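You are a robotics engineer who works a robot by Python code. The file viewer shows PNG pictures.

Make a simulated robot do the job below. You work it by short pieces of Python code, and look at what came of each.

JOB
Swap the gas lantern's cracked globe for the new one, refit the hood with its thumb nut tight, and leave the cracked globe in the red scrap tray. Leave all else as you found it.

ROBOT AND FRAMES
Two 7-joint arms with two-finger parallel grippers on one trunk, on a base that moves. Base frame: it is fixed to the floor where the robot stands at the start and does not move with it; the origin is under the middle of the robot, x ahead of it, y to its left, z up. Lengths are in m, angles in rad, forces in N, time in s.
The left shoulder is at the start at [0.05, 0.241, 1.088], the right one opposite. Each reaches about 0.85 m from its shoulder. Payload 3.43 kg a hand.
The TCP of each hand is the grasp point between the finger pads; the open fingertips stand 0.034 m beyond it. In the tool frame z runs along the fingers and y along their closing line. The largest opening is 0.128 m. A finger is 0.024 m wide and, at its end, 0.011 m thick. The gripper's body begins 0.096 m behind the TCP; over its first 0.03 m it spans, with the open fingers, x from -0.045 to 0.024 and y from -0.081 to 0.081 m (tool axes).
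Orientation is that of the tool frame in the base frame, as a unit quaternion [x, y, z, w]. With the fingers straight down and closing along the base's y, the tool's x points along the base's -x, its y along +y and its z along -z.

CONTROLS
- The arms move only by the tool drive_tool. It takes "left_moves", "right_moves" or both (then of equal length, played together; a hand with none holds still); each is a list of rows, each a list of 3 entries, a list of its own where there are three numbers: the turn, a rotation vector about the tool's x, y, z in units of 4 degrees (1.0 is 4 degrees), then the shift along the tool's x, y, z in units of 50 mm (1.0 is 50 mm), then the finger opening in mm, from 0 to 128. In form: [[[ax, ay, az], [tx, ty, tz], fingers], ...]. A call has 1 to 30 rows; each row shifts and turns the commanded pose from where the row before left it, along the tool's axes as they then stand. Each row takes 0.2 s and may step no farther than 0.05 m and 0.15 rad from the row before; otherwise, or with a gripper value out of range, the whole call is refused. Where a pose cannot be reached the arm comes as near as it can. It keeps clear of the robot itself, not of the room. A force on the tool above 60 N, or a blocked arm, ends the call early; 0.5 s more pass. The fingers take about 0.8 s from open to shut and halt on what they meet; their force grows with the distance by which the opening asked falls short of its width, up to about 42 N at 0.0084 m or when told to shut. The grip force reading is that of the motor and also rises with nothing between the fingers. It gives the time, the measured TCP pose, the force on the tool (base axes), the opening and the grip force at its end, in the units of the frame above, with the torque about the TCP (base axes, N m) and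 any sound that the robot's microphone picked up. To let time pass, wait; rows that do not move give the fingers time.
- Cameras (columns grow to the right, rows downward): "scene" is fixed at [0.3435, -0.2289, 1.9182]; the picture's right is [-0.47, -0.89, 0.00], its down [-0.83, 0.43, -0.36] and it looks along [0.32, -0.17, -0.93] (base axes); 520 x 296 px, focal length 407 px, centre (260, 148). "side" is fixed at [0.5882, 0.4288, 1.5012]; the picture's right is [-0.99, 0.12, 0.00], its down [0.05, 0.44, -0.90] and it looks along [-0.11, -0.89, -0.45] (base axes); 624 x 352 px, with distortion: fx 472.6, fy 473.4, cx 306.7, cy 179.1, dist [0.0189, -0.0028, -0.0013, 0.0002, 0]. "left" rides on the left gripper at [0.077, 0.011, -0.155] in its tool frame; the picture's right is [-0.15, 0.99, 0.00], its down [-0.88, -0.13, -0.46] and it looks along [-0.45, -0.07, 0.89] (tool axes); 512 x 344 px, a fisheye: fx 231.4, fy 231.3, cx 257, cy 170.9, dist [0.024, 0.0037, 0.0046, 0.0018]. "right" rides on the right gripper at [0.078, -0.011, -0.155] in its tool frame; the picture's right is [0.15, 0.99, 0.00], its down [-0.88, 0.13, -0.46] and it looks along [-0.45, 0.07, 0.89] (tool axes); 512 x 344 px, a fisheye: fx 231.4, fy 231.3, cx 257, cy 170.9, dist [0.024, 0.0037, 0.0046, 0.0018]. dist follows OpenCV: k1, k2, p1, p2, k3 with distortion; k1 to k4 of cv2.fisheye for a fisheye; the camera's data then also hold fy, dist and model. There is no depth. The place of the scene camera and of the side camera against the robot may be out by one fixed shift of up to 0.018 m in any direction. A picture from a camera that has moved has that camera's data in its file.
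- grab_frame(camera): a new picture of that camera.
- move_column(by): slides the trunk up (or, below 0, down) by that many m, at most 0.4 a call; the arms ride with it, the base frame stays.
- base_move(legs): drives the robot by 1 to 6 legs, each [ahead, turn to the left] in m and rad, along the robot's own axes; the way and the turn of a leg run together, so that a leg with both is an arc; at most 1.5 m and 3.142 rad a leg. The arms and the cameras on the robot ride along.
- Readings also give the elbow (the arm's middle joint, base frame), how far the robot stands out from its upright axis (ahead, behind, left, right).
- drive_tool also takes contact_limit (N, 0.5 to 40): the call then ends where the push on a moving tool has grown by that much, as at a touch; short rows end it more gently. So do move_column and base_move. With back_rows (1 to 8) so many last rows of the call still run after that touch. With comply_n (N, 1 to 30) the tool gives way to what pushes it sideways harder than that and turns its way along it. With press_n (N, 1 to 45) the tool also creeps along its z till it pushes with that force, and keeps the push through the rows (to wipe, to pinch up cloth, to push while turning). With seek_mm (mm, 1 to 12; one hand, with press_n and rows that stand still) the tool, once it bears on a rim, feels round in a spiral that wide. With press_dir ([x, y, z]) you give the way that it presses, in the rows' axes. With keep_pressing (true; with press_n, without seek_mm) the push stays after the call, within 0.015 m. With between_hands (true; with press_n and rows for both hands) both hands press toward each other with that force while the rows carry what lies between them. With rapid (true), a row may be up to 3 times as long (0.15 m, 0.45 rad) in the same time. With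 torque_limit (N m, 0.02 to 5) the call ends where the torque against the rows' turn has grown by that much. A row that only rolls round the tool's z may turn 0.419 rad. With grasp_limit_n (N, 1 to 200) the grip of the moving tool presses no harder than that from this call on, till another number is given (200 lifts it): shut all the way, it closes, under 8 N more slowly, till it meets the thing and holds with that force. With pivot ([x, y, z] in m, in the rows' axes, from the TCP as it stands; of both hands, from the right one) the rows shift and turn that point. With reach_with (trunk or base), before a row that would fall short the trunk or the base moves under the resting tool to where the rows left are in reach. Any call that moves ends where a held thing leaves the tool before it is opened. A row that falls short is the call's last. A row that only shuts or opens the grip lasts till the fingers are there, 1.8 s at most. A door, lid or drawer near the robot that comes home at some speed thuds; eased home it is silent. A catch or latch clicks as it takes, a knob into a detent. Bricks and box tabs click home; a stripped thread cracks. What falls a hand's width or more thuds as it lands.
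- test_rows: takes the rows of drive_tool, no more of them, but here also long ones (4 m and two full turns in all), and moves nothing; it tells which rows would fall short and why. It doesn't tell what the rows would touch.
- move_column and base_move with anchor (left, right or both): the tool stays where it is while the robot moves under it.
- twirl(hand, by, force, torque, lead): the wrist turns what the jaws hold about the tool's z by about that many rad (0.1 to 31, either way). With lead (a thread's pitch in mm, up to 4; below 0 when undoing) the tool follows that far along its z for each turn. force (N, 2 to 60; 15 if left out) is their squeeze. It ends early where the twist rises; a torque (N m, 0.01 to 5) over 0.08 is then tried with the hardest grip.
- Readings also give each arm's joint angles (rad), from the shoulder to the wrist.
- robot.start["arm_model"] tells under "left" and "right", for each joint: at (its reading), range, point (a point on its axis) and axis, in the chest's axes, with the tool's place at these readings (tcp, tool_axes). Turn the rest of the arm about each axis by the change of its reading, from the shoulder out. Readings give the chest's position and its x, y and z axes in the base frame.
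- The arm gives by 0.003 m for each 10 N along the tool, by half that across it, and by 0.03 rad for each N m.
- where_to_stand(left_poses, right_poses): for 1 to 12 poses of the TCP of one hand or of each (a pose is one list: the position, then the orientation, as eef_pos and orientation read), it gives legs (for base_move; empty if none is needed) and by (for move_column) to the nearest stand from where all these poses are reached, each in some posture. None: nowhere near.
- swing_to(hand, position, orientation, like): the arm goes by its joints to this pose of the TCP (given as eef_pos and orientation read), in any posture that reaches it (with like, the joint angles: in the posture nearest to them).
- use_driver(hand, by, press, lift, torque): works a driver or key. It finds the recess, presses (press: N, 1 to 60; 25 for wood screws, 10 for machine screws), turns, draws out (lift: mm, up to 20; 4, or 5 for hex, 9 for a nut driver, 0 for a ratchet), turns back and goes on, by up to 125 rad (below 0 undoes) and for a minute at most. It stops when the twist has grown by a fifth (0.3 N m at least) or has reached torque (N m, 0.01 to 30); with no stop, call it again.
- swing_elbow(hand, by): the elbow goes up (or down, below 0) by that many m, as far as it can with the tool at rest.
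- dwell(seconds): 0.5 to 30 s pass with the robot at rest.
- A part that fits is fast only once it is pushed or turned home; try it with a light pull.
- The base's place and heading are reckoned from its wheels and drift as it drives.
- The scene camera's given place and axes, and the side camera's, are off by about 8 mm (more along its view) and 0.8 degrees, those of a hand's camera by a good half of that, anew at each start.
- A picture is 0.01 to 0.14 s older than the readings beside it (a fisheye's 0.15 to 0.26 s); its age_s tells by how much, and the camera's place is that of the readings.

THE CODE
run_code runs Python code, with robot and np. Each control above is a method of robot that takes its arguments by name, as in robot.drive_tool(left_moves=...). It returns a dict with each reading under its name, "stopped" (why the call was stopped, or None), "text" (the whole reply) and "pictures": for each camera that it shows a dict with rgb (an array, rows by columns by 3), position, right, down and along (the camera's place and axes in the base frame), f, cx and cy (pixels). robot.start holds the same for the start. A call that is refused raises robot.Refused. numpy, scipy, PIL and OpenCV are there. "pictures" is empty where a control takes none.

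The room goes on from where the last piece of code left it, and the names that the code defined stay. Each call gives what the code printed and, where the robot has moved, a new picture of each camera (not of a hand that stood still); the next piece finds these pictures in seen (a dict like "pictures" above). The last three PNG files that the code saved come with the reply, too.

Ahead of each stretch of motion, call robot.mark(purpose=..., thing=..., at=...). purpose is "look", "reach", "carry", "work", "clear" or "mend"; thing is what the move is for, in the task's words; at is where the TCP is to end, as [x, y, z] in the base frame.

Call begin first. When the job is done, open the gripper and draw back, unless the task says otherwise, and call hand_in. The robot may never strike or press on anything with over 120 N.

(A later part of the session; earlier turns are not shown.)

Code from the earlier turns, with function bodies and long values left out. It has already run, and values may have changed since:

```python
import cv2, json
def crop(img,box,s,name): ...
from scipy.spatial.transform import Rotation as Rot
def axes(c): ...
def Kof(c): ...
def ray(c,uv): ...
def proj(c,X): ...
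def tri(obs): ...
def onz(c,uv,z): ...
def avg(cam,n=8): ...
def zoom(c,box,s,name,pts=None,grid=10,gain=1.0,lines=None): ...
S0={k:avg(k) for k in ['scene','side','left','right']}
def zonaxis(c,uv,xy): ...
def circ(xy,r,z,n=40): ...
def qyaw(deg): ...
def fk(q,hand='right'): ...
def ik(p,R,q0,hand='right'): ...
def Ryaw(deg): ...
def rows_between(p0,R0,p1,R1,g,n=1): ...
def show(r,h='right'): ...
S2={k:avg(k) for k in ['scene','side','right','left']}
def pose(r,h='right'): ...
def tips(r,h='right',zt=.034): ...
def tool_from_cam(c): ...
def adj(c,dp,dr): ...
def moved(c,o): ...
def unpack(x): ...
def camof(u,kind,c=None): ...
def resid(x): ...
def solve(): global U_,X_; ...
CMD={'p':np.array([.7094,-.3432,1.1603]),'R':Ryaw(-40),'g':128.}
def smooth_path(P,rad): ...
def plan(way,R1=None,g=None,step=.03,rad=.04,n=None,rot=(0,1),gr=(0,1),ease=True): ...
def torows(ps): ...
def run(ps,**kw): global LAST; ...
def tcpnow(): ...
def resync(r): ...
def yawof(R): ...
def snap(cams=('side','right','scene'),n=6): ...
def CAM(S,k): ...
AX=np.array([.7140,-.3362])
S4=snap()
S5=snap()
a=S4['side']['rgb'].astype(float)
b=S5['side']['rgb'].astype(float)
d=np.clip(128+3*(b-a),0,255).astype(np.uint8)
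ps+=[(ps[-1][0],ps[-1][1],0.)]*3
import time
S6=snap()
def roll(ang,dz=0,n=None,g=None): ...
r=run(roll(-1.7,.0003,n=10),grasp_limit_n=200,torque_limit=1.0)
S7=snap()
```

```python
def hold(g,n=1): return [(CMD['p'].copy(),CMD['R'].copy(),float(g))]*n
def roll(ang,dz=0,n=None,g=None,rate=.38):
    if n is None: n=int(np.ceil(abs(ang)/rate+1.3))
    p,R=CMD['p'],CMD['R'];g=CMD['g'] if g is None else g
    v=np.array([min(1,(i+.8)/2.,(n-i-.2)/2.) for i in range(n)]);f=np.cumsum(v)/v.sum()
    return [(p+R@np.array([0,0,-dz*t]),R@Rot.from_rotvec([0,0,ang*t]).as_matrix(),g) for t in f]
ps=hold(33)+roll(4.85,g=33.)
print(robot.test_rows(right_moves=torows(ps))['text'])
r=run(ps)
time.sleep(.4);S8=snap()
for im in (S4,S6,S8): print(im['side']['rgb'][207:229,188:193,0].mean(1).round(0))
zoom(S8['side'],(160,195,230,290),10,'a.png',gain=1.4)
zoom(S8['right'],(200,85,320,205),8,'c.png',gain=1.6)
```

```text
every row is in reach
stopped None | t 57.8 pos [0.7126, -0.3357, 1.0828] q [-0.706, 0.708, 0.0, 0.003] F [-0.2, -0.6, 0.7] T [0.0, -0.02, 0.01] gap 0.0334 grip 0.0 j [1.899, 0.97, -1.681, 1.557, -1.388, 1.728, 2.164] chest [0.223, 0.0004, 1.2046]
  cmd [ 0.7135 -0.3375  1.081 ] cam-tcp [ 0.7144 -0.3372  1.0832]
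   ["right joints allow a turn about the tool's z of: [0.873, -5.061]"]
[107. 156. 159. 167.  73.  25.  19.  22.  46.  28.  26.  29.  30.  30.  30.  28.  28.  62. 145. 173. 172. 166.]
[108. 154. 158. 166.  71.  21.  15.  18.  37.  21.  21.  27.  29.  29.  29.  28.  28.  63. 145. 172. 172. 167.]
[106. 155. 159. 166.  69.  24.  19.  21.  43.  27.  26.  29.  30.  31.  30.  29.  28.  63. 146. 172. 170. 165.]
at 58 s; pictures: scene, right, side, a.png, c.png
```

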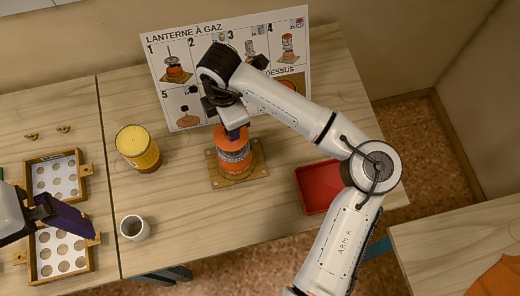

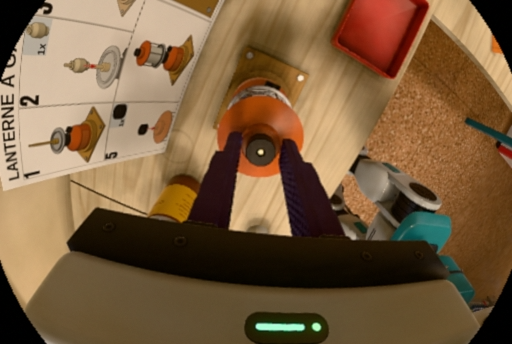

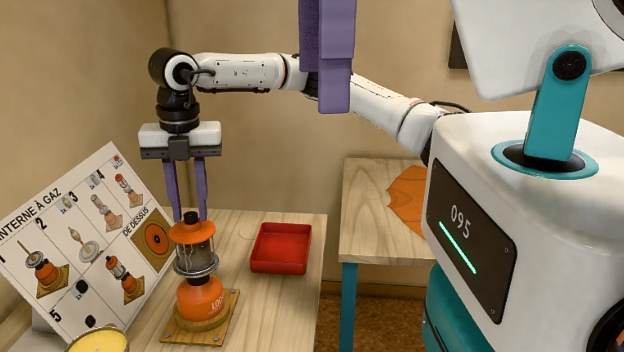

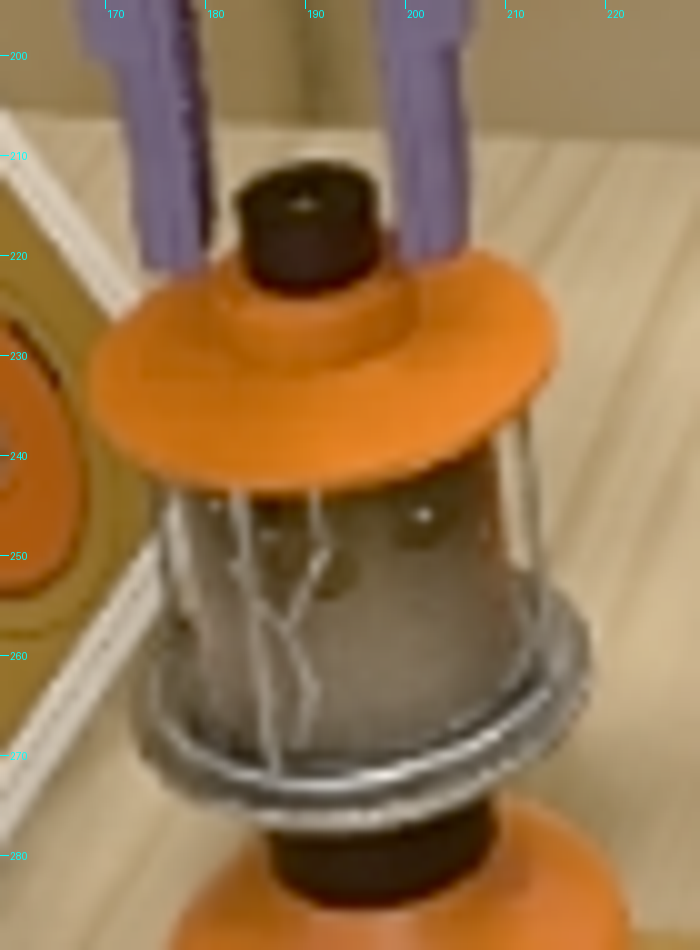

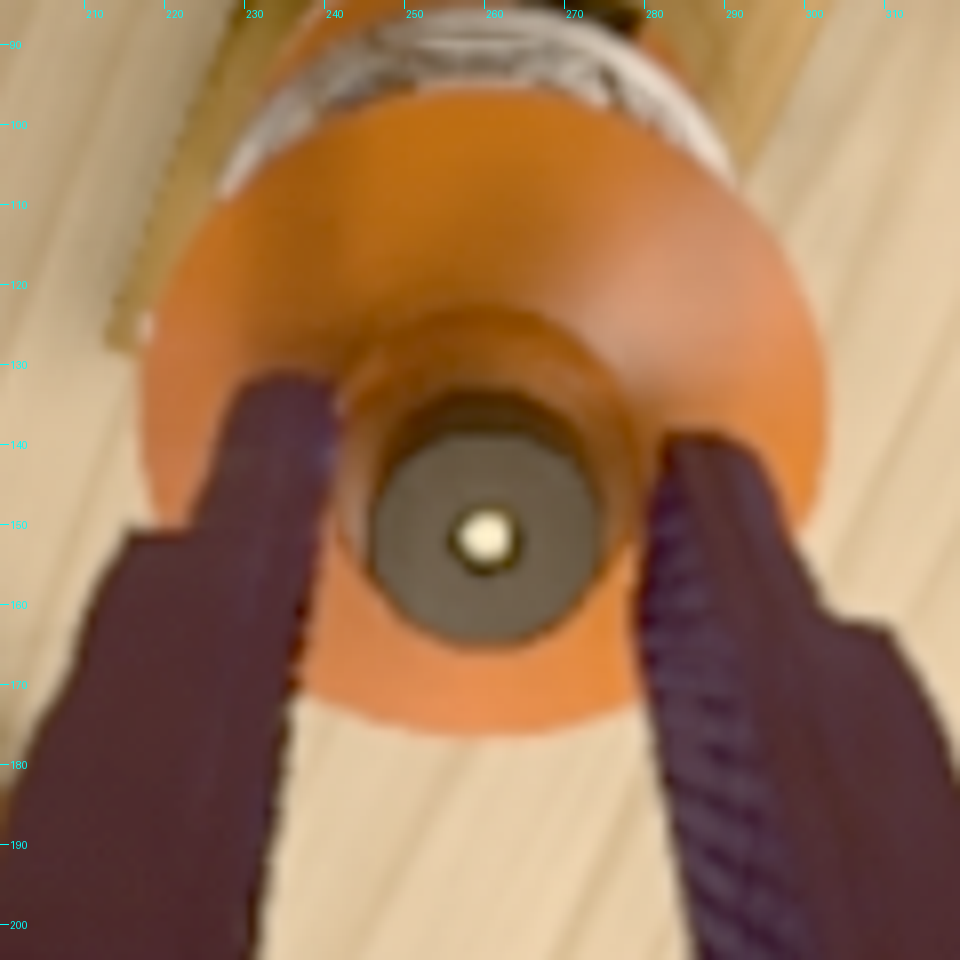

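```python
print(tcpnow()[0])
d=np.clip(128+4*(S8['side']['rgb'].astype(float)-S4['side']['rgb']),0,255).astype(np.uint8)
zoom({'rgb':d},(175,203,205,233),20,'b.png')
ps=plan([CMD['p']-[0,0,.0015]],None,None,n=2);ps+=[(ps[-1][0],ps[-1][1],0.)]*2
r=run(ps)
r=run(roll(-3.14,.0005,rate=.3),torque_limit=1.0)
time.sleep(.4);S9=snap()
for im in (S4,S8,S9): print(im['side']['rgb'][207:229,188:193,0].mean(1).round(0))
zoom(S9['side'],(160,195,230,290),10,'a.png',gain=1.4)
zoom(S9['right'],(200,85,320,205),8,'c.png',gain=1.6)
```

```text
[ 0.71443867 -0.33723164  1.083227  ]
stopped None | t 59.1 pos [0.713, -0.337, 1.0795] q [0.708, -0.706, 0.001, -0.003] F [-1.4, -0.3, 0.2] T [-0.05, -0.03, 0.08] gap 0.0233 grip 42.1 j [1.895, 0.972, -1.681, 1.559, -1.389, 1.724, 2.161] chest [0.2229, 0.0004, 1.2046]
  cmd [ 0.7135 -0.3375  1.0795] cam-tcp [ 0.714  -0.3387  1.0812]
   ["right joints allow a turn about the tool's z of: [0.873, -5.061]"]
stopped None | t 61.9 pos [0.7142, -0.335, 1.0793] q [0.706, 0.709, 0.003, 0.0] F [1.6, 2.4, -0.3] T [0.01, -0.1, -0.05] gap 0.0232 grip 42.5 j [1.815, 0.974, -1.569, 1.56, -1.433, 1.77, -0.976] chest [0.2247, 0.0007, 1.2064]
  cmd [ 0.7135 -0.3375  1.08  ] cam-tcp [ 0.7129 -0.3368  1.0805]
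   ["right joints allow a turn about the tool's z of: [4.014, -1.92]"]
[107. 156. 159. 167.  73.  25.  19.  22.  46.  28.  26.  29.  30.  30.  30.  28.  28.  62. 145. 173. 172. 166.]
[106. 155. 159. 166.  69.  24.  19.  21.  43.  27.  26.  29.  30.  31.  30.  29.  28.  63. 146. 172. 170. 165.]
[108. 155. 159. 163.  47.  18.  14.  17.  29.  21.  22.  27.  28.  28.  28.  28.  32.  83. 142. 174. 176. 170.]
at 62 s; pictures: scene, right, side, b.png, a.png, c.png
```

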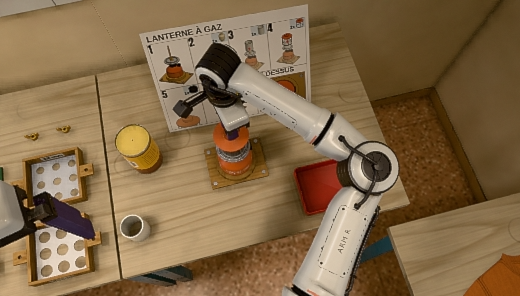

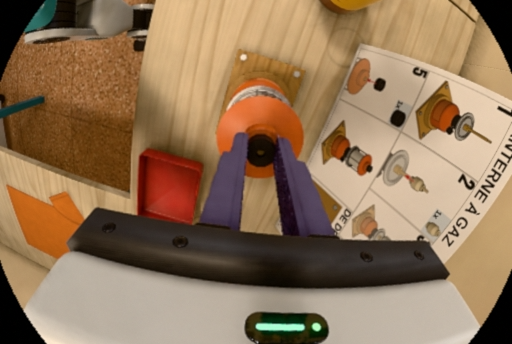

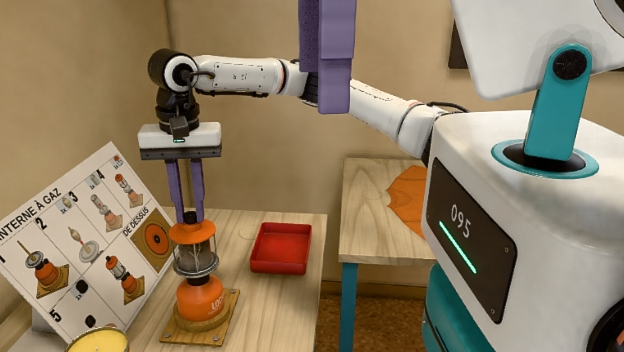

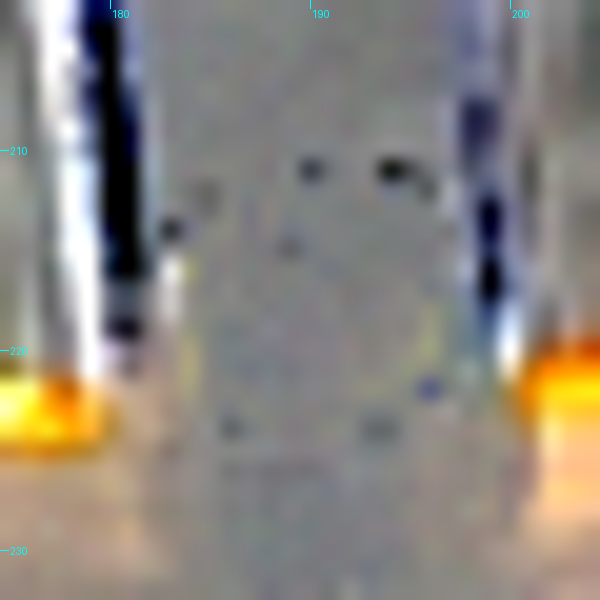

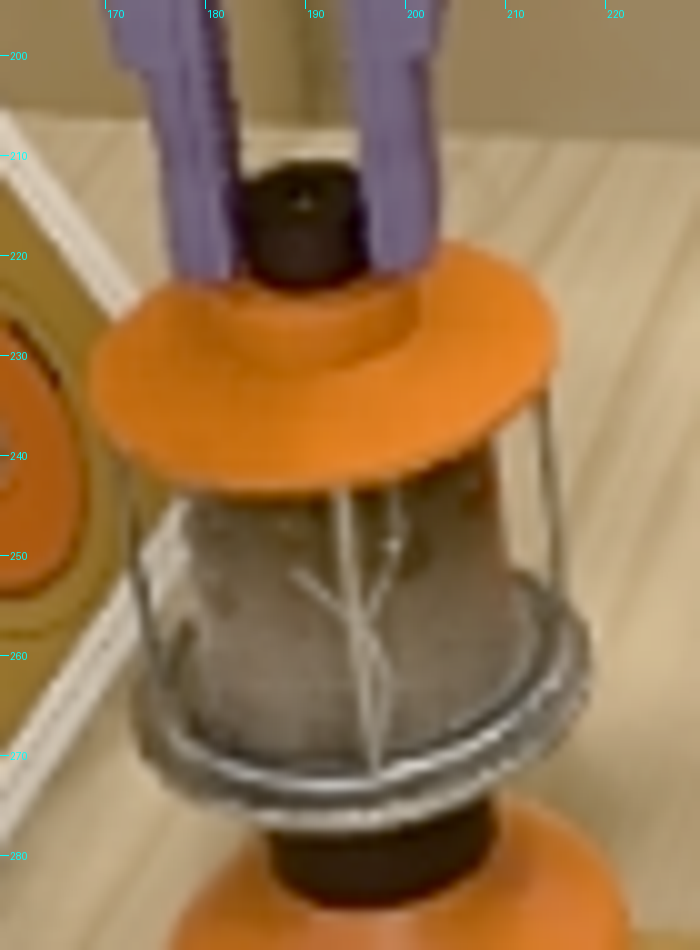

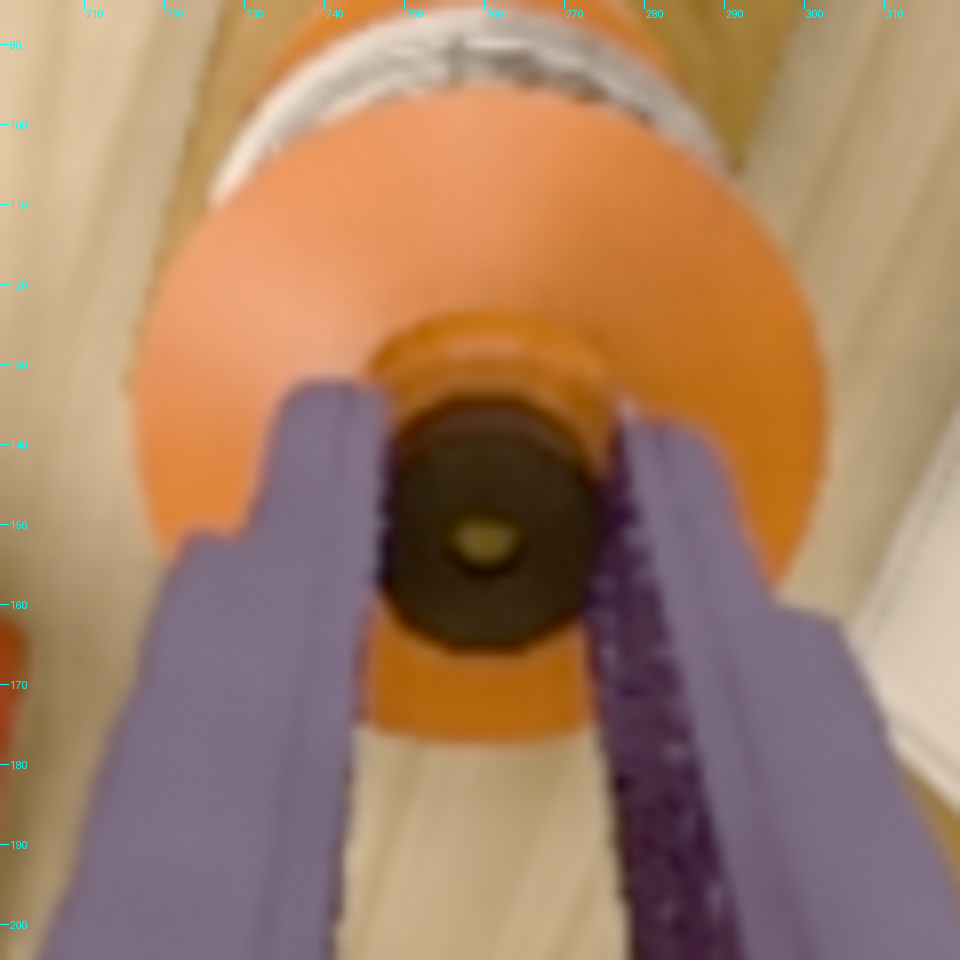

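```python
import re
def room(r):
    m=re.search(r"turn about the tool's z of: \[([-\d.]+), ([-\d.]+)\]",r['text']);return float(m.group(1)),float(m.group(2))
PITCH=.001;PULL=.002;TURNED=1.7+3.14
def undo(ang):
    global TURNED
    ps=(hold(0,1) if CMD['g']>0 else [])+roll(-ang,PITCH*ang/6.283,g=0.)
    p,R,_=ps[-1];ps+=[(p+[0,0,PULL],R,0.)]*4
    r=run(ps);TURNED+=ang;print('   turns',round(TURNED/6.283,2),'mean F',r.get('right_mean force'));return r
def back(ang):
    return run(hold(33)+roll(ang,-PULL,g=33.))
r=undo(1.7)
if r['right_mean force'][2]<-2.5:
    back(5.4);r=undo(5.4)
time.sleep(.4);S10=snap()
zoom(S10['side'],(160,195,230,290),10,'a.png',gain=1.4)
zoom(S10['right'],(200,85,320,205),8,'c.png',gain=1.6)
```

```text
stopped None | t 63.9 pos [0.7127, -0.3367, 1.0804] q [-0.067, 0.998, 0.003, -0.001] F [-2.1, 0.5, -5.1] T [-0.01, 0.01, 0.03] gap 0.0232 grip 42.1 j [1.777, 0.974, -1.524, 1.56, -1.452, 1.787, -2.67] chest [0.2252, -0.0001, 1.2098]
  cmd [ 0.7135 -0.3375  1.0823] cam-tcp [ 0.7138 -0.3377  1.0814]
   ["right joints allow a turn about the tool's z of: [5.585, -0.349]"]
   turns 1.04 mean F [-0.37, 0.99, -3.53]
stopped None | t 68.6 pos [0.7128, -0.3368, 1.0802] q [-0.484, 0.875, 0.001, 0.0] F [-1.0, 0.4, 0.3] T [0.0, 0.02, -0.04] gap 0.033 grip 0.1 j [1.899, 0.972, -1.702, 1.562, -1.388, 1.71, 2.723] chest [0.2243, -0.0003, 1.2115]
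  cmd [ 0.7135 -0.3375  1.0803] cam-tcp [ 0.714  -0.3364  1.0808]
   ["right joints allow a turn about the tool's z of: [0.175, -5.585]"]
stopped None | t 73.4 pos [0.7131, -0.3363, 1.081] q [-0.063, 0.998, 0.0, 0.0] F [-1.0, 1.4, -3.1] T [-0.04, 0.0, 0.02] gap 0.023 grip 41.7 j [1.756, 0.97, -1.497, 1.559, -1.464, 1.799, -2.665] chest [0.2246, -0.0005, 1.2113]
  cmd [ 0.7135 -0.3375  1.0831] cam-tcp [ 0.714  -0.3378  1.0815]
   ["right joints allow a turn about the tool's z of: [5.585, -0.349]"]
   turns 1.9 mean F [-0.31, 1.08, -3.02]
at 73 s; pictures: scene, right, side, a.png, c.png
```

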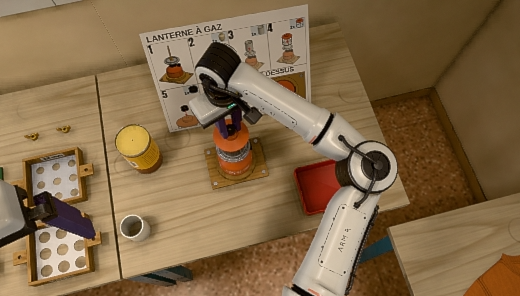

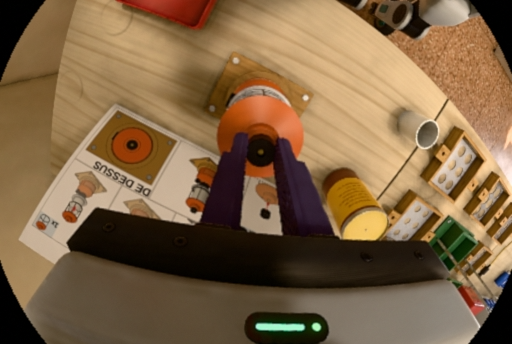

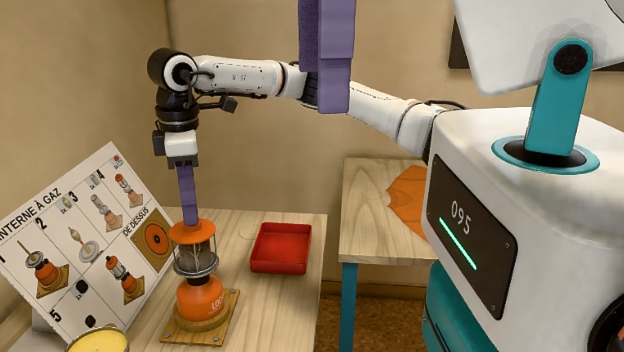

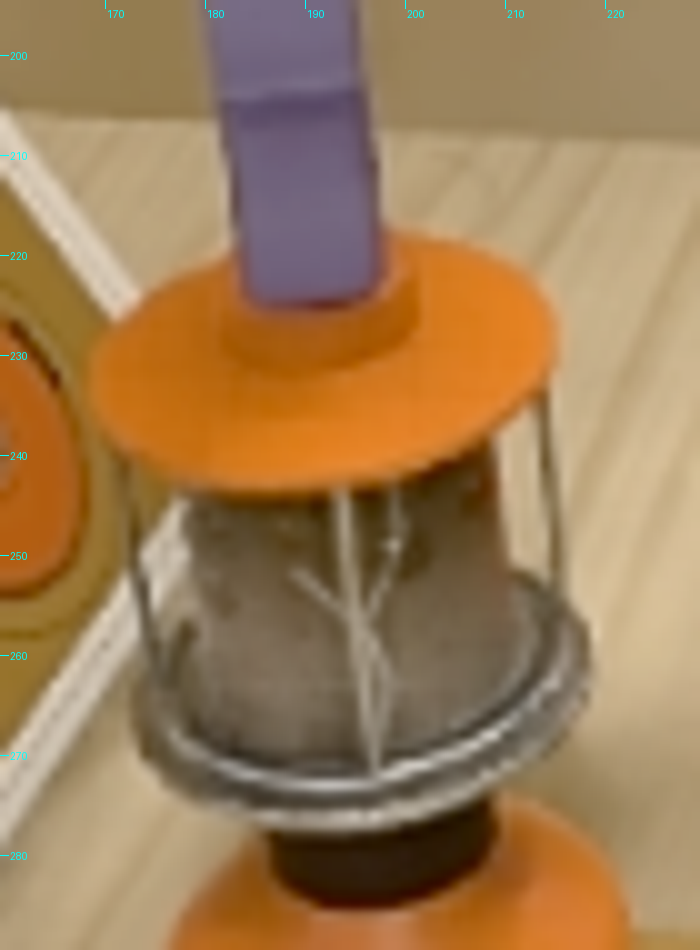

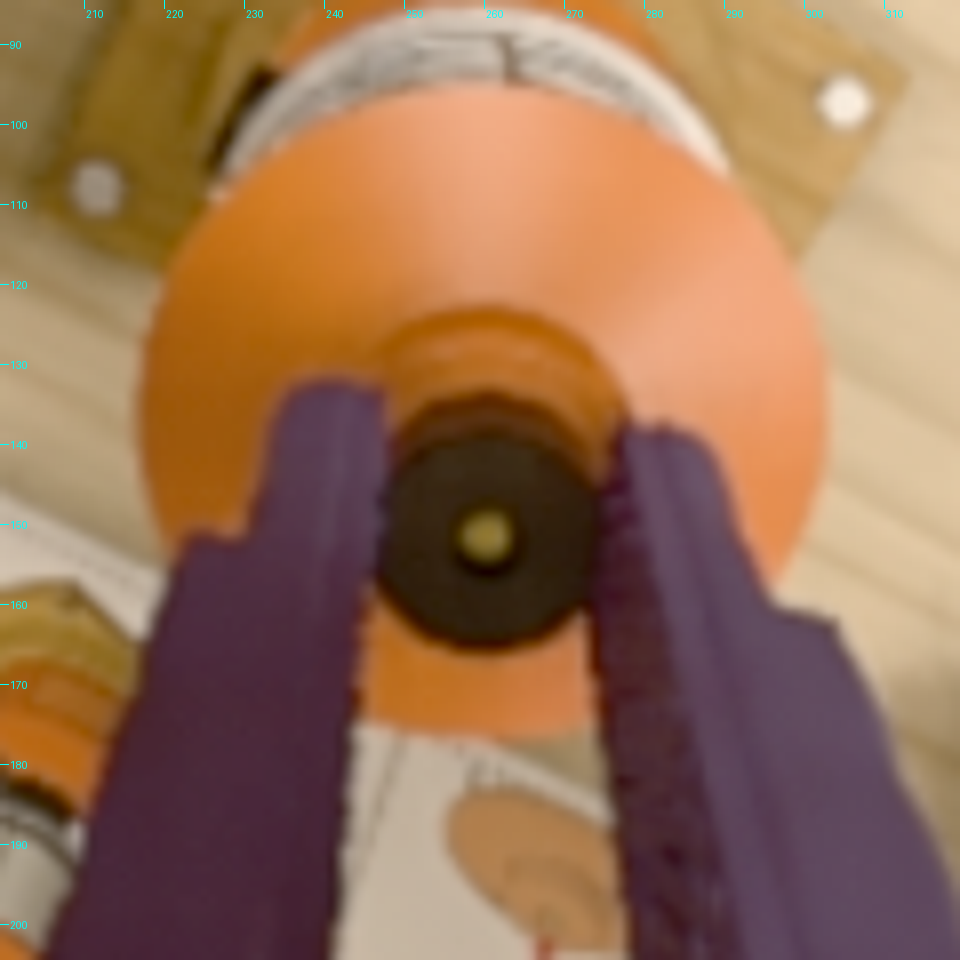

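```python
for i in range(4):
    back(5.4)
    r=undo(5.4)
    if r['stopped'] or r['right_mean force'][2]>-1.6: break
time.sleep(.4);S10=snap()
zoom(S10['side'],(160,195,230,290),10,'a.png',gain=1.4)
zoom(S10['right'],(200,85,320,205),8,'c.png',gain=1.6)
```

```text
stopped None | t 77.4 pos [0.7139, -0.3376, 1.0822] q [-0.484, 0.875, -0.002, 0.001] F [0.8, -0.5, -0.1] T [0.01, 0.0, 0.01] gap 0.0329 grip 0.0 j [1.897, 0.97, -1.691, 1.562, -1.391, 1.719, 2.724] chest [0.224, -0.0009, 1.2109]
  cmd [ 0.7135 -0.3375  1.0811] cam-tcp [ 0.7132 -0.3364  1.082 ]
   ["right joints allow a turn about the tool's z of: [0.175, -5.585]"]
stopped None | t 82.2 pos [0.7137, -0.3361, 1.0841] q [-0.069, 0.998, 0.001, 0.002] F [-0.3, 3.8, -4.4] T [0.04, -0.06, -0.01] gap 0.0233 grip 41.8 j [1.794, 0.976, -1.541, 1.562, -1.445, 1.78, -2.677] chest [0.2244, -0.0008, 1.2106]
  cmd [ 0.7135 -0.3375  1.084 ] cam-tcp [ 0.7139 -0.3355  1.0844]
   ["right joints allow a turn about the tool's z of: [5.585, -0.349]"]
   turns 2.76 mean F [0.55, 2.6, -4.39]
stopped None | t 86.8 pos [0.7134, -0.3371, 1.0842] q [-0.484, 0.875, 0.0, 0.001] F [-0.4, 0.3, 0.2] T [0.01, 0.01, -0.03] gap 0.0332 grip 0.1 j [1.916, 0.969, -1.716, 1.559, -1.377, 1.71, 2.719] chest [0.2237, -0.0006, 1.2125]
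  cmd [ 0.7135 -0.3375  1.082 ] cam-tcp [ 0.7143 -0.3381  1.0846]
   ["right joints allow a turn about the tool's z of: [0.175, -5.585]"]
stopped None | t 91.7 pos [0.7135, -0.3353, 1.0849] q [-0.066, 0.998, 0.003, 0.0] F [0.1, 0.5, -2.5] T [0.02, 0.02, 0.0] gap 0.0232 grip 42.2 j [1.766, 0.97, -1.499, 1.555, -1.457, 1.799, -2.67] chest [0.224, -0.0008, 1.2121]
  cmd [ 0.7135 -0.3375  1.0848] cam-tcp [ 0.7147 -0.3375  1.0849]
   ["right joints allow a turn about the tool's z of: [5.585, -0.349]"]
   turns 3.62 mean F [-0.48, 1.17, -3.08]
stopped None | t 95.8 pos [0.7135, -0.3368, 1.0858] q [-0.484, 0.875, -0.001, 0.003] F [0.9, -0.4, -0.9] T [0.0, 0.0, 0.03] gap 0.033 grip 0.0 j [1.93, 0.967, -1.719, 1.555, -1.372, 1.717, 2.723] chest [0.2246, -0.0001, 1.2077]
  cmd [ 0.7135 -0.3375  1.0828] cam-tcp [ 0.7128 -0.3373  1.0862]
   ["right joints allow a turn about the tool's z of: [0.175, -5.585]"]
stopped None | t 100.7 pos [0.7132, -0.3363, 1.0887] q [-0.063, 0.998, 0.002, 0.0] F [1.1, 0.5, -0.5] T [-0.01, -0.01, 0.0] gap 0.0234 grip 41.8 j [1.785, 0.965, -1.51, 1.546, -1.449, 1.808, -2.67] chest [0.2222, -0.0001, 1.2094]
  cmd [ 0.7135 -0.3375  1.0857] cam-tcp [ 0.7147 -0.3366  1.0898]
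   ["right joints allow a turn about the tool's z of: [5.585, -0.349]"]
   turns 4.48 mean F [0.07, 0.02, 0.07]
at 101 s; pictures: scene, right, side, a.png, c.png
```

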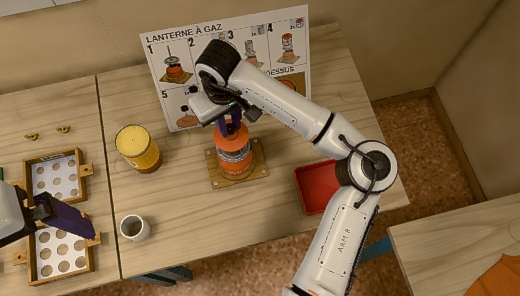

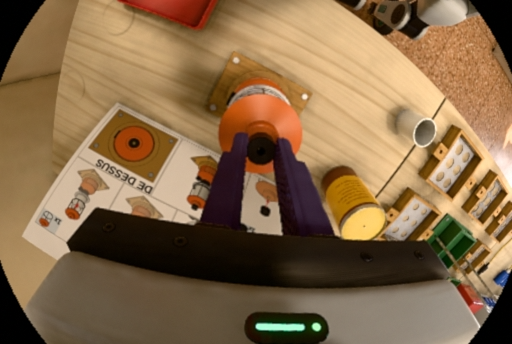

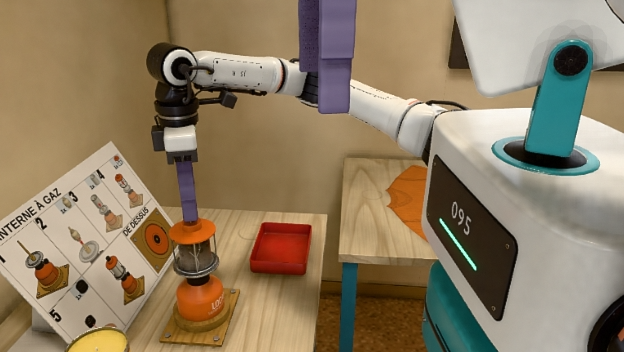

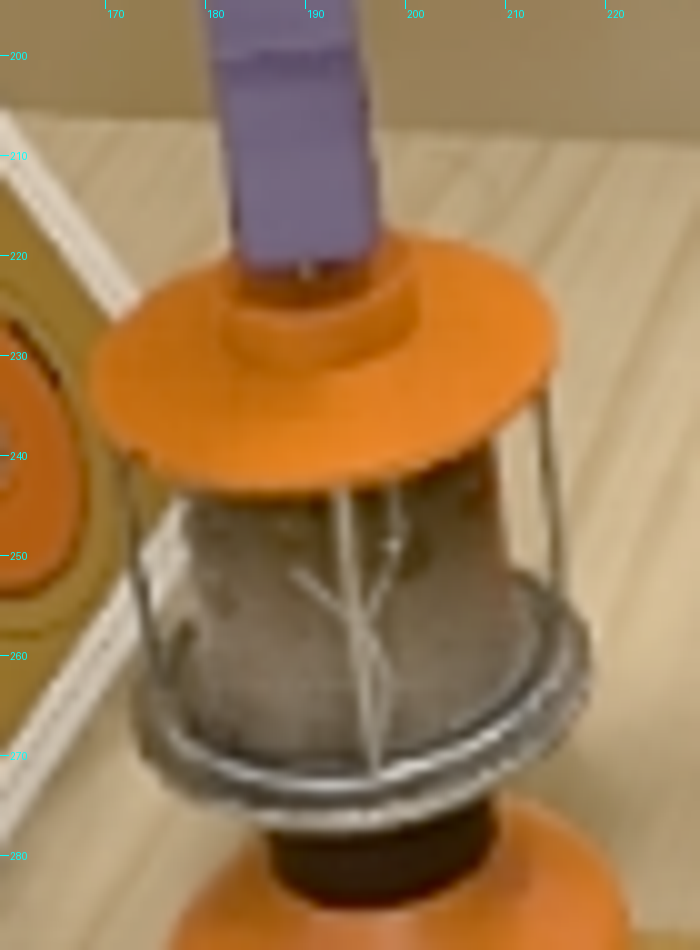

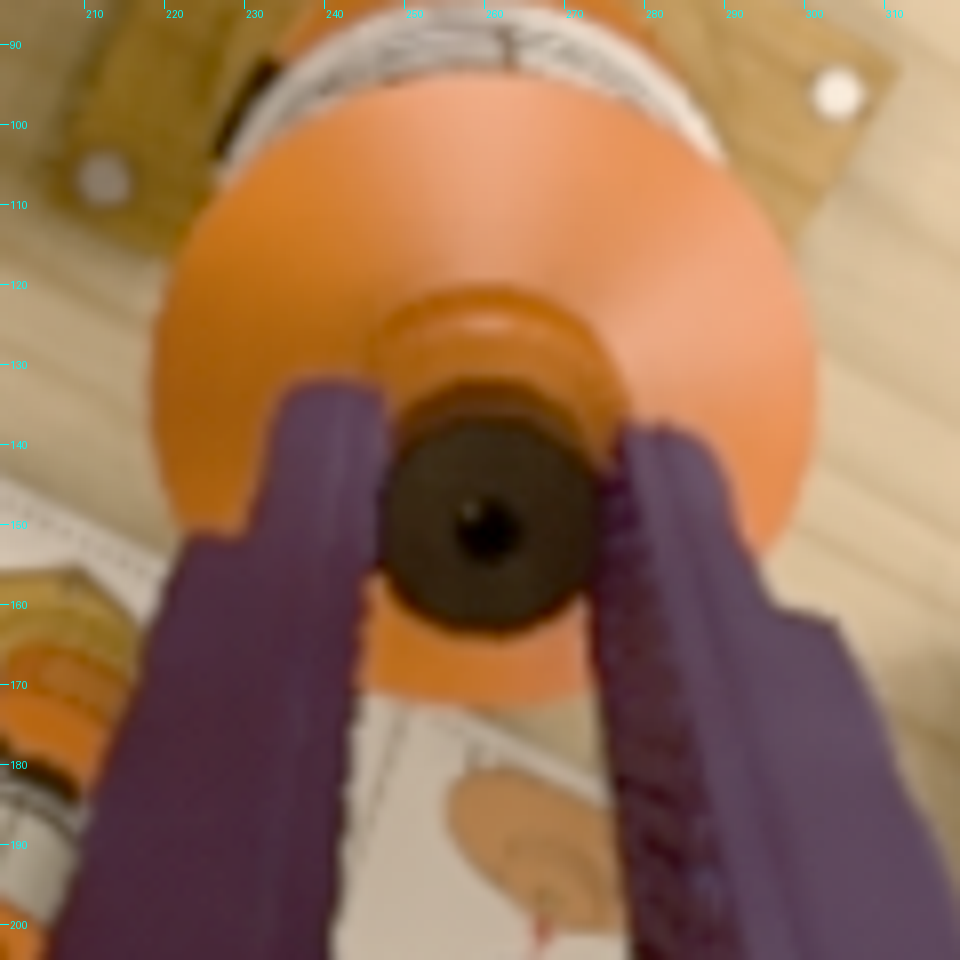

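```python
def sync(r=None,k=.7):
    r=r or LAST;p,R=tcpnow();p2,R2=pose(r)
    CMD['p']=CMD['p']+k*((p+p2)/2-CMD['p'])
    Rm=Rot.from_matrix([R,R2]).mean().as_matrix();CMD['R']=CMD['R']@Rot.from_rotvec(k*Rot.from_matrix(CMD['R'].T@Rm).as_rotvec()).as_matrix()
sync(k=1);print(CMD['p'],yawof(CMD['R']));NUTOFF=CMD['p'].copy();SNUT=S10
NS=np.array([.575,-.27]);YN=7.
robot.mark(purpose='carry',thing='thumb nut',at=[*NS,.854])
ps=plan([[*CMD['p'][:2],1.135],[*NS,1.11],[*NS,.872]],Ryaw(YN),0,step=.035,rad=[.03,.06])
print(len(ps),robot.test_rows(right_moves=torows(ps))['text'])
for p,_,_ in ps[:9]: print(p.round(3))
r=run(ps);sync()
r=run(plan([[*NS,.845]],Ryaw(YN),0,n=7,ease=False),contact_limit=2.)
time.sleep(.4);S11=snap();print(r.get('right_mean force'))
u,v=proj(CAM(S11,'side'),[*NS,.83]).astype(int)
zoom(S11['side'],(u-30,v-40,u+30,min(352,v+25)),12,'a.png',gain=1.4)
zoom(S11['side'],(160,195,230,290),10,'b.png',gain=1.4)
zoom(S11['right'],(200,85,320,205),8,'c.png',gain=1.6)
```

```text
[ 0.71395279 -0.33646201  1.08924756] 7.277954904325339
16 every row is in reach
[ 0.714 -0.336  1.095]
[ 0.714 -0.336  1.109]
[ 0.705 -0.332  1.128]
[ 0.678 -0.319  1.129]
[ 0.647 -0.305  1.123]
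[ 0.617 -0.29   1.117]
[ 0.59  -0.277  1.099]
[ 0.577 -0.271  1.069]
[ 0.575 -0.27   1.034]
stopped None | t 104.2 pos [0.5751, -0.2704, 0.8717] q [-0.063, 0.998, 0.001, 0.0] F [-0.1, 0.2, 0.0] T [-0.02, 0.0, -0.03] gap 0.0234 grip 41.7 j [1.412, 1.143, -1.768, 2.171, -1.822, 1.328, -2.204] chest [0.2222, -0.0001, 1.2099]
  cmd [ 0.575 -0.27   0.872] cam-tcp [ 0.5744 -0.2708  0.8709]
   ["right joints allow a turn about the tool's z of: [5.236, -0.698]"]
stopped stopped in row 5 (right hand): the force on the tool changed by as much as was asked; the commanded pose now lies on the row's line, as far along as the tool got | t 105.6 pos [0.5748, -0.2697, 0.8608] q [-0.062, 0.998, 0.0, 0.001] F [-0.2, -0.1, 0.7] T [0.01, -0.01, 0.02] gap 0.0233 grip 42.3 j [1.386, 1.134, -1.778, 2.159, -1.854, 1.306, -2.196] chest [0.2221, -0.0001, 1.2098]
  cmd [ 0.5754 -0.2703  0.8608] cam-tcp [ 0.576  -0.2708  0.8608]
   ["right joints allow a turn about the tool's z of: [5.236, -0.698]", "stopped in row 5 (right hand): the force on the tool changed by as much as was asked; the commanded pose now lies on the row's line, as far along as the tool got"]
None
at 106 s; pictures: scene, right, side, a.png, b.png, c.png
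```

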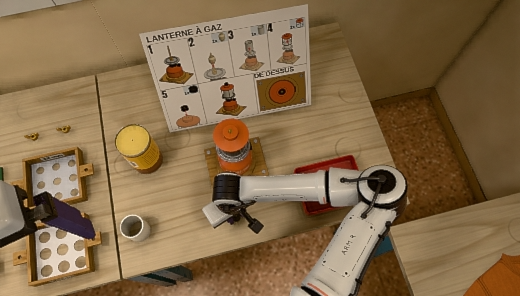

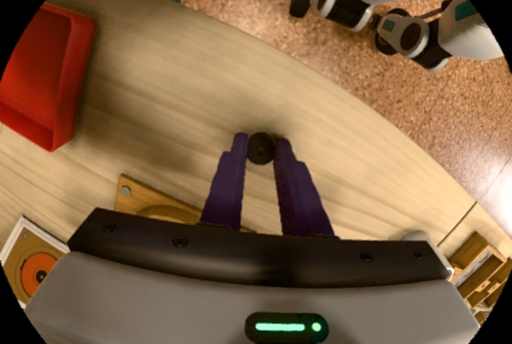

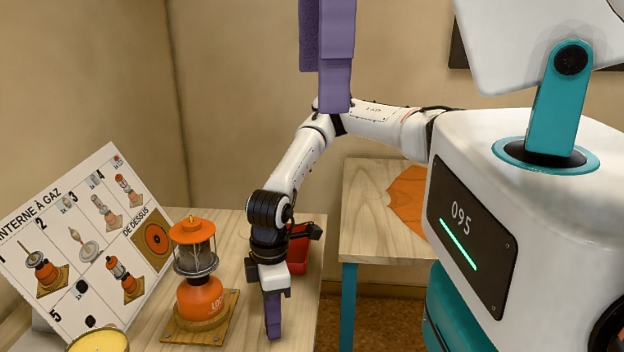

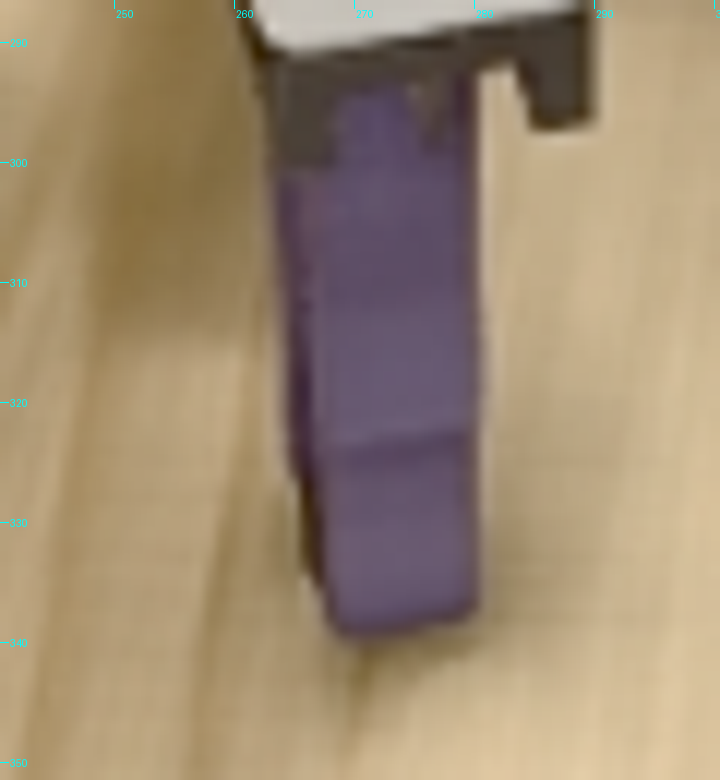

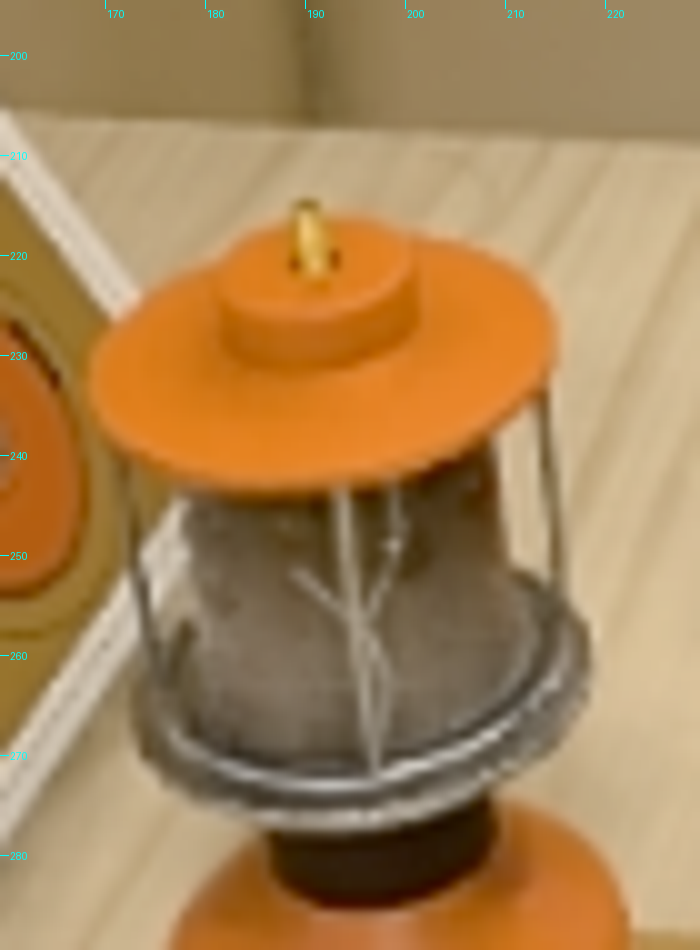

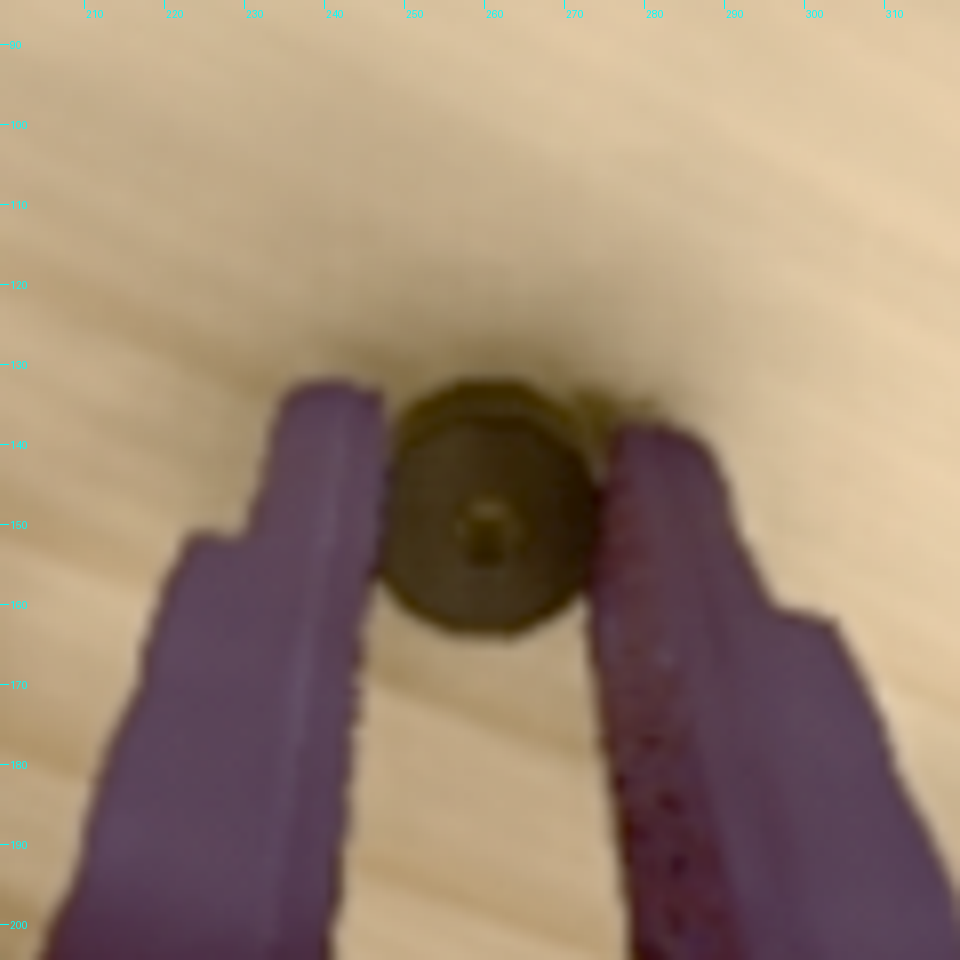

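```python
r=robot.dwell(seconds=.5);print(r['right_mean force'],r['right_eef_pos'])
# table height by photo-consistency of the wood grain between two hand-camera views
def warp(c,xs,ys,z):
    X,Y=np.meshgrid(xs,ys);uv=proj(c,np.c_[X.ravel(),Y.ravel(),np.full(X.size,z)]).reshape(*X.shape,2).astype(np.float32)
    return cv2.remap(c['rgb'],uv[...,0],uv[...,1],cv2.INTER_CUBIC)
def hp(a): 
    g=a.astype(np.float32).mean(2);return cv2.GaussianBlur(g,(0,0),1.5)-cv2.GaussianBlur(g,(0,0),6)
xs=np.arange(.53,.63,.001);ys=np.arange(-.22,-.1,.001)
for A_,B_ in [(S11,S10),(S11,S7)]:
    print([(z,round(float(np.corrcoef(hp(warp(CAM(A_,'right'),xs,ys,z)).ravel(),hp(warp(CAM(B_,'right'),xs,ys,z)).ravel())[0,1]),2)) for z in np.arange(.806,.834,.002).round(3)])
print(tri([(CAM(S11,'right'),(126.5,190.5)),(CAM(S2,'right'),(223.7,85.5)),(CAM(S0,'side'),(232.4,290.6))]))
cs=[(.0028,1.053),(.0045,1.042),(.0175,1.042),(.0175,1.030),(.0425,1.0206),(.04,.954),(.044,.948)]
zoom(S11['side'],(160,205,230,285),12,'b.png',gain=1.4,pts=proj(CAM(S11,'side'),np.vstack([circ([.7138,-.3368],a,z,24) for a,z in cs])))
zoom(S11['right'],(105,165,200,225),9,'a.png')
```

```text
[0.32, 0.37, 0.39] [0.5746, -0.2695, 0.8608]
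[(np.float64(0.806), -0.15), (np.float64(0.808), -0.18), (np.float64(0.81), -0.2), (np.float64(0.812), -0.21), (np.float64(0.814), -0.19), (np.float64(0.816), -0.13), (np.float64(0.818), -0.03), (np.float64(0.82), 0.11), (np.float64(0.822), 0.25), (np.float64(0.824), 0.36), (np.float64(0.826), 0.41), (np.float64(0.828), 0.36), (np.float64(0.83), 0.26), (np.float64(0.832), 0.13)]
[(np.float64(0.806), 0.08), (np.float64(0.808), 0.04), (np.float64(0.81), 0.01), (np.float64(0.812), -0.02), (np.float64(0.814), -0.04), (np.float64(0.816), -0.06), (np.float64(0.818), -0.08), (np.float64(0.82), -0.1), (np.float64(0.822), -0.12), (np.float64(0.824), -0.13), (np.float64(0.826), -0.12), (np.float64(0.828), -0.07), (np.float64(0.83), 0.02), (np.float64(0.832), 0.13)]
(array([ 0.65350585, -0.39300265,  0.83043325]), [array([ 1.8, -1.5]), array([0.3, 0.3]), array([-0.2, -1.1])])
at 106 s; pictures: scene, side, b.png, a.png
```

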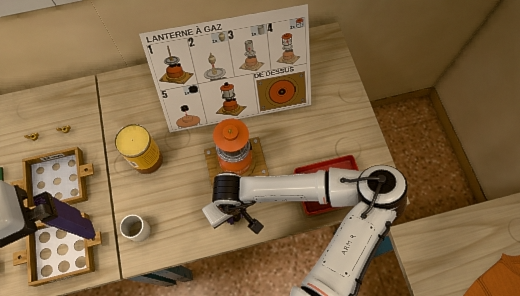

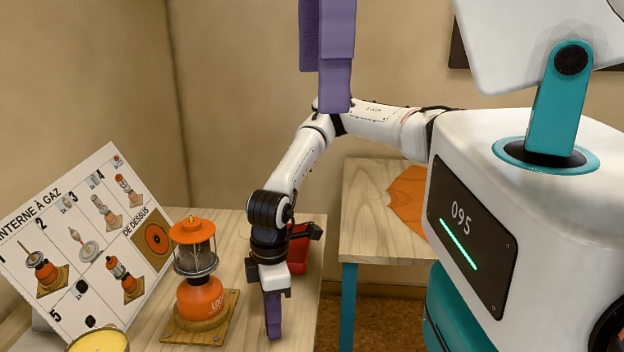

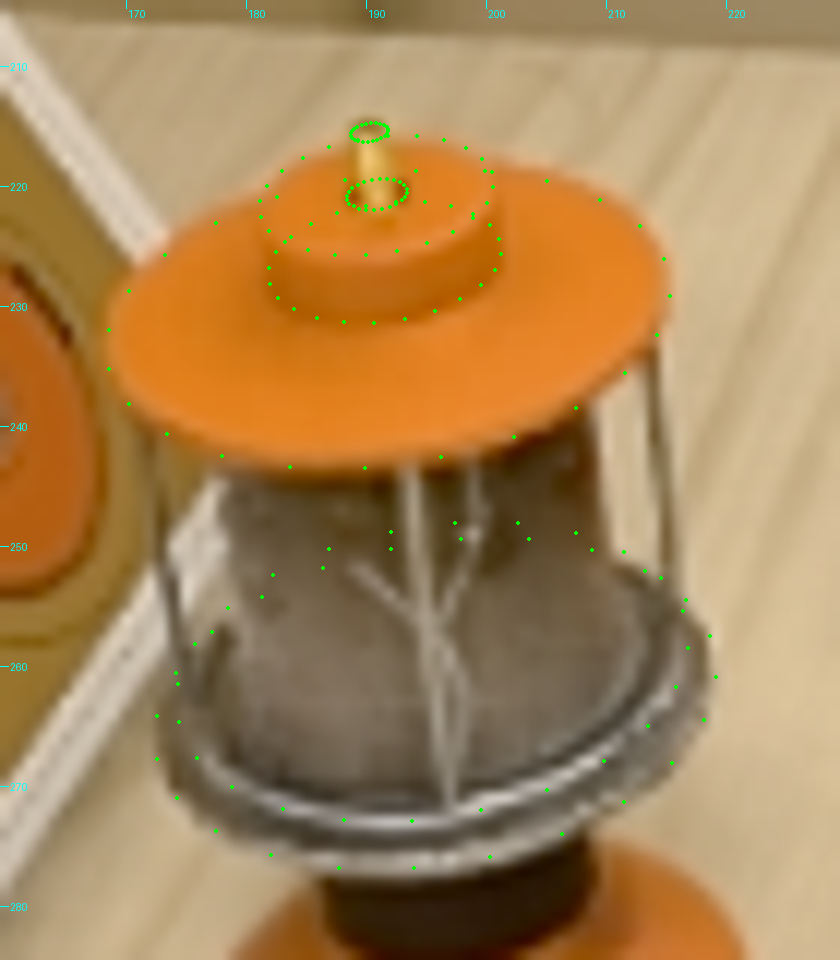

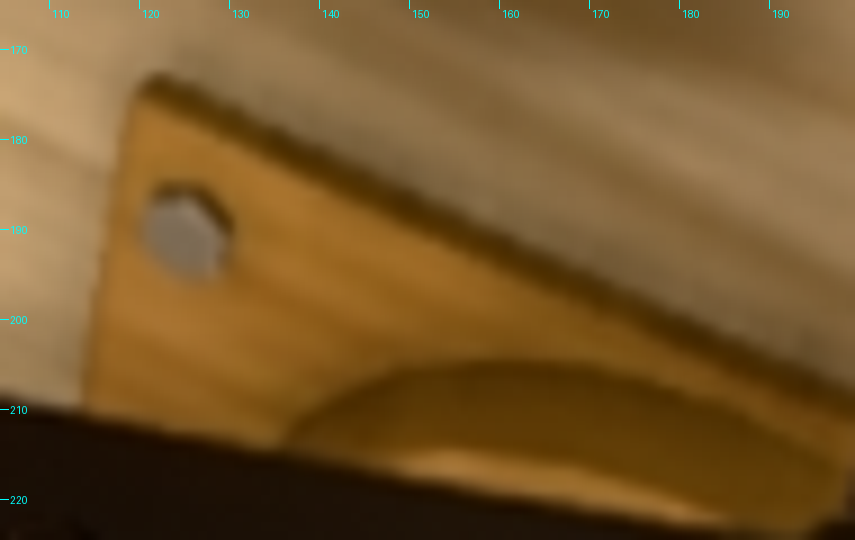

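```python
NUTP=np.array([.5750,-.2700,.8608]);CMD['p']=NUTP.copy();SNUT2=S11
AX=np.array([.7138,-.3368]);TABLE=.822
robot.mark(purpose='clear',thing='thumb nut',at=[*NS,.95])
r=run(hold(42))
time.sleep(.4);S12=snap(('right',))
robot.mark(purpose='reach',thing='hood',at=[*AX,1.067])
ps=plan([[*NS,1.125],[*AX,1.135],[*AX,1.067]],Ryaw(-90),52,step=.03,rad=[.07,.04],rot=(.15,.85),gr=(.1,.6))
print(len(ps),robot.test_rows(right_moves=torows(ps))['text'])
print(np.array([p for p,_,_ in ps[-10:]]).round(3))
r=run(ps);sync()
time.sleep(.4);S13=snap()
zoom(S12['right'],(220,115,300,185),8,'b.png',gain=1.6)
zoom(S13['side'],(160,195,230,290),10,'a.png',gain=1.4)
zoom(S13['right'],(200,85,320,205),8,'c.png',gain=1.3,pts=proj(CAM(S13,'right'),np.vstack([circ(CMD['p'][:2],a,z,24) for a,z in cs[:5]])))
```

```text
stopped None | t 107.0 pos [0.5746, -0.2695, 0.8608] q [-0.064, 0.998, 0.0, 0.0] F [0.3, -0.7, 0.5] T [0.01, 0.03, 0.03] gap 0.0421 grip 0.1 j [1.386, 1.134, -1.778, 2.161, -1.854, 1.306, -2.196] chest [0.2222, -0.0001, 1.2099]
  cmd [ 0.575  -0.27    0.8608] cam-tcp [ 0.5758 -0.2706  0.8608]
   ["right joints allow a turn about the tool's z of: [5.236, -0.698]"]
24 every row is in reach
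[[ 0.635 -0.299  1.129]
 [ 0.658 -0.31   1.131]
 [ 0.681 -0.321  1.132]
 [ 0.701 -0.33   1.128]
 [ 0.711 -0.336  1.113]
 [ 0.714 -0.337  1.097]
 [ 0.714 -0.337  1.084]
 [ 0.714 -0.337  1.075]
 [ 0.714 -0.337  1.069]
 [ 0.714 -0.337  1.067]]
stopped None | t 112.0 pos [0.7131, -0.3368, 1.0664] q [0.709, 0.705, 0.001, 0.001] F [-0.7, 0.7, -0.5] T [0.04, -0.01, -0.03] gap 0.0513 grip 0.1 j [1.759, 0.983, -1.552, 1.576, -1.464, 1.745, -0.963] chest [0.2232, 0.0008, 1.2111]
  cmd [ 0.7138 -0.3368  1.067 ] cam-tcp [ 0.7145 -0.338   1.0662]
   ["right joints allow a turn about the tool's z of: [4.014, -1.92]"]
at 112 s; pictures: scene, right, side, b.png, a.png, c.png
```

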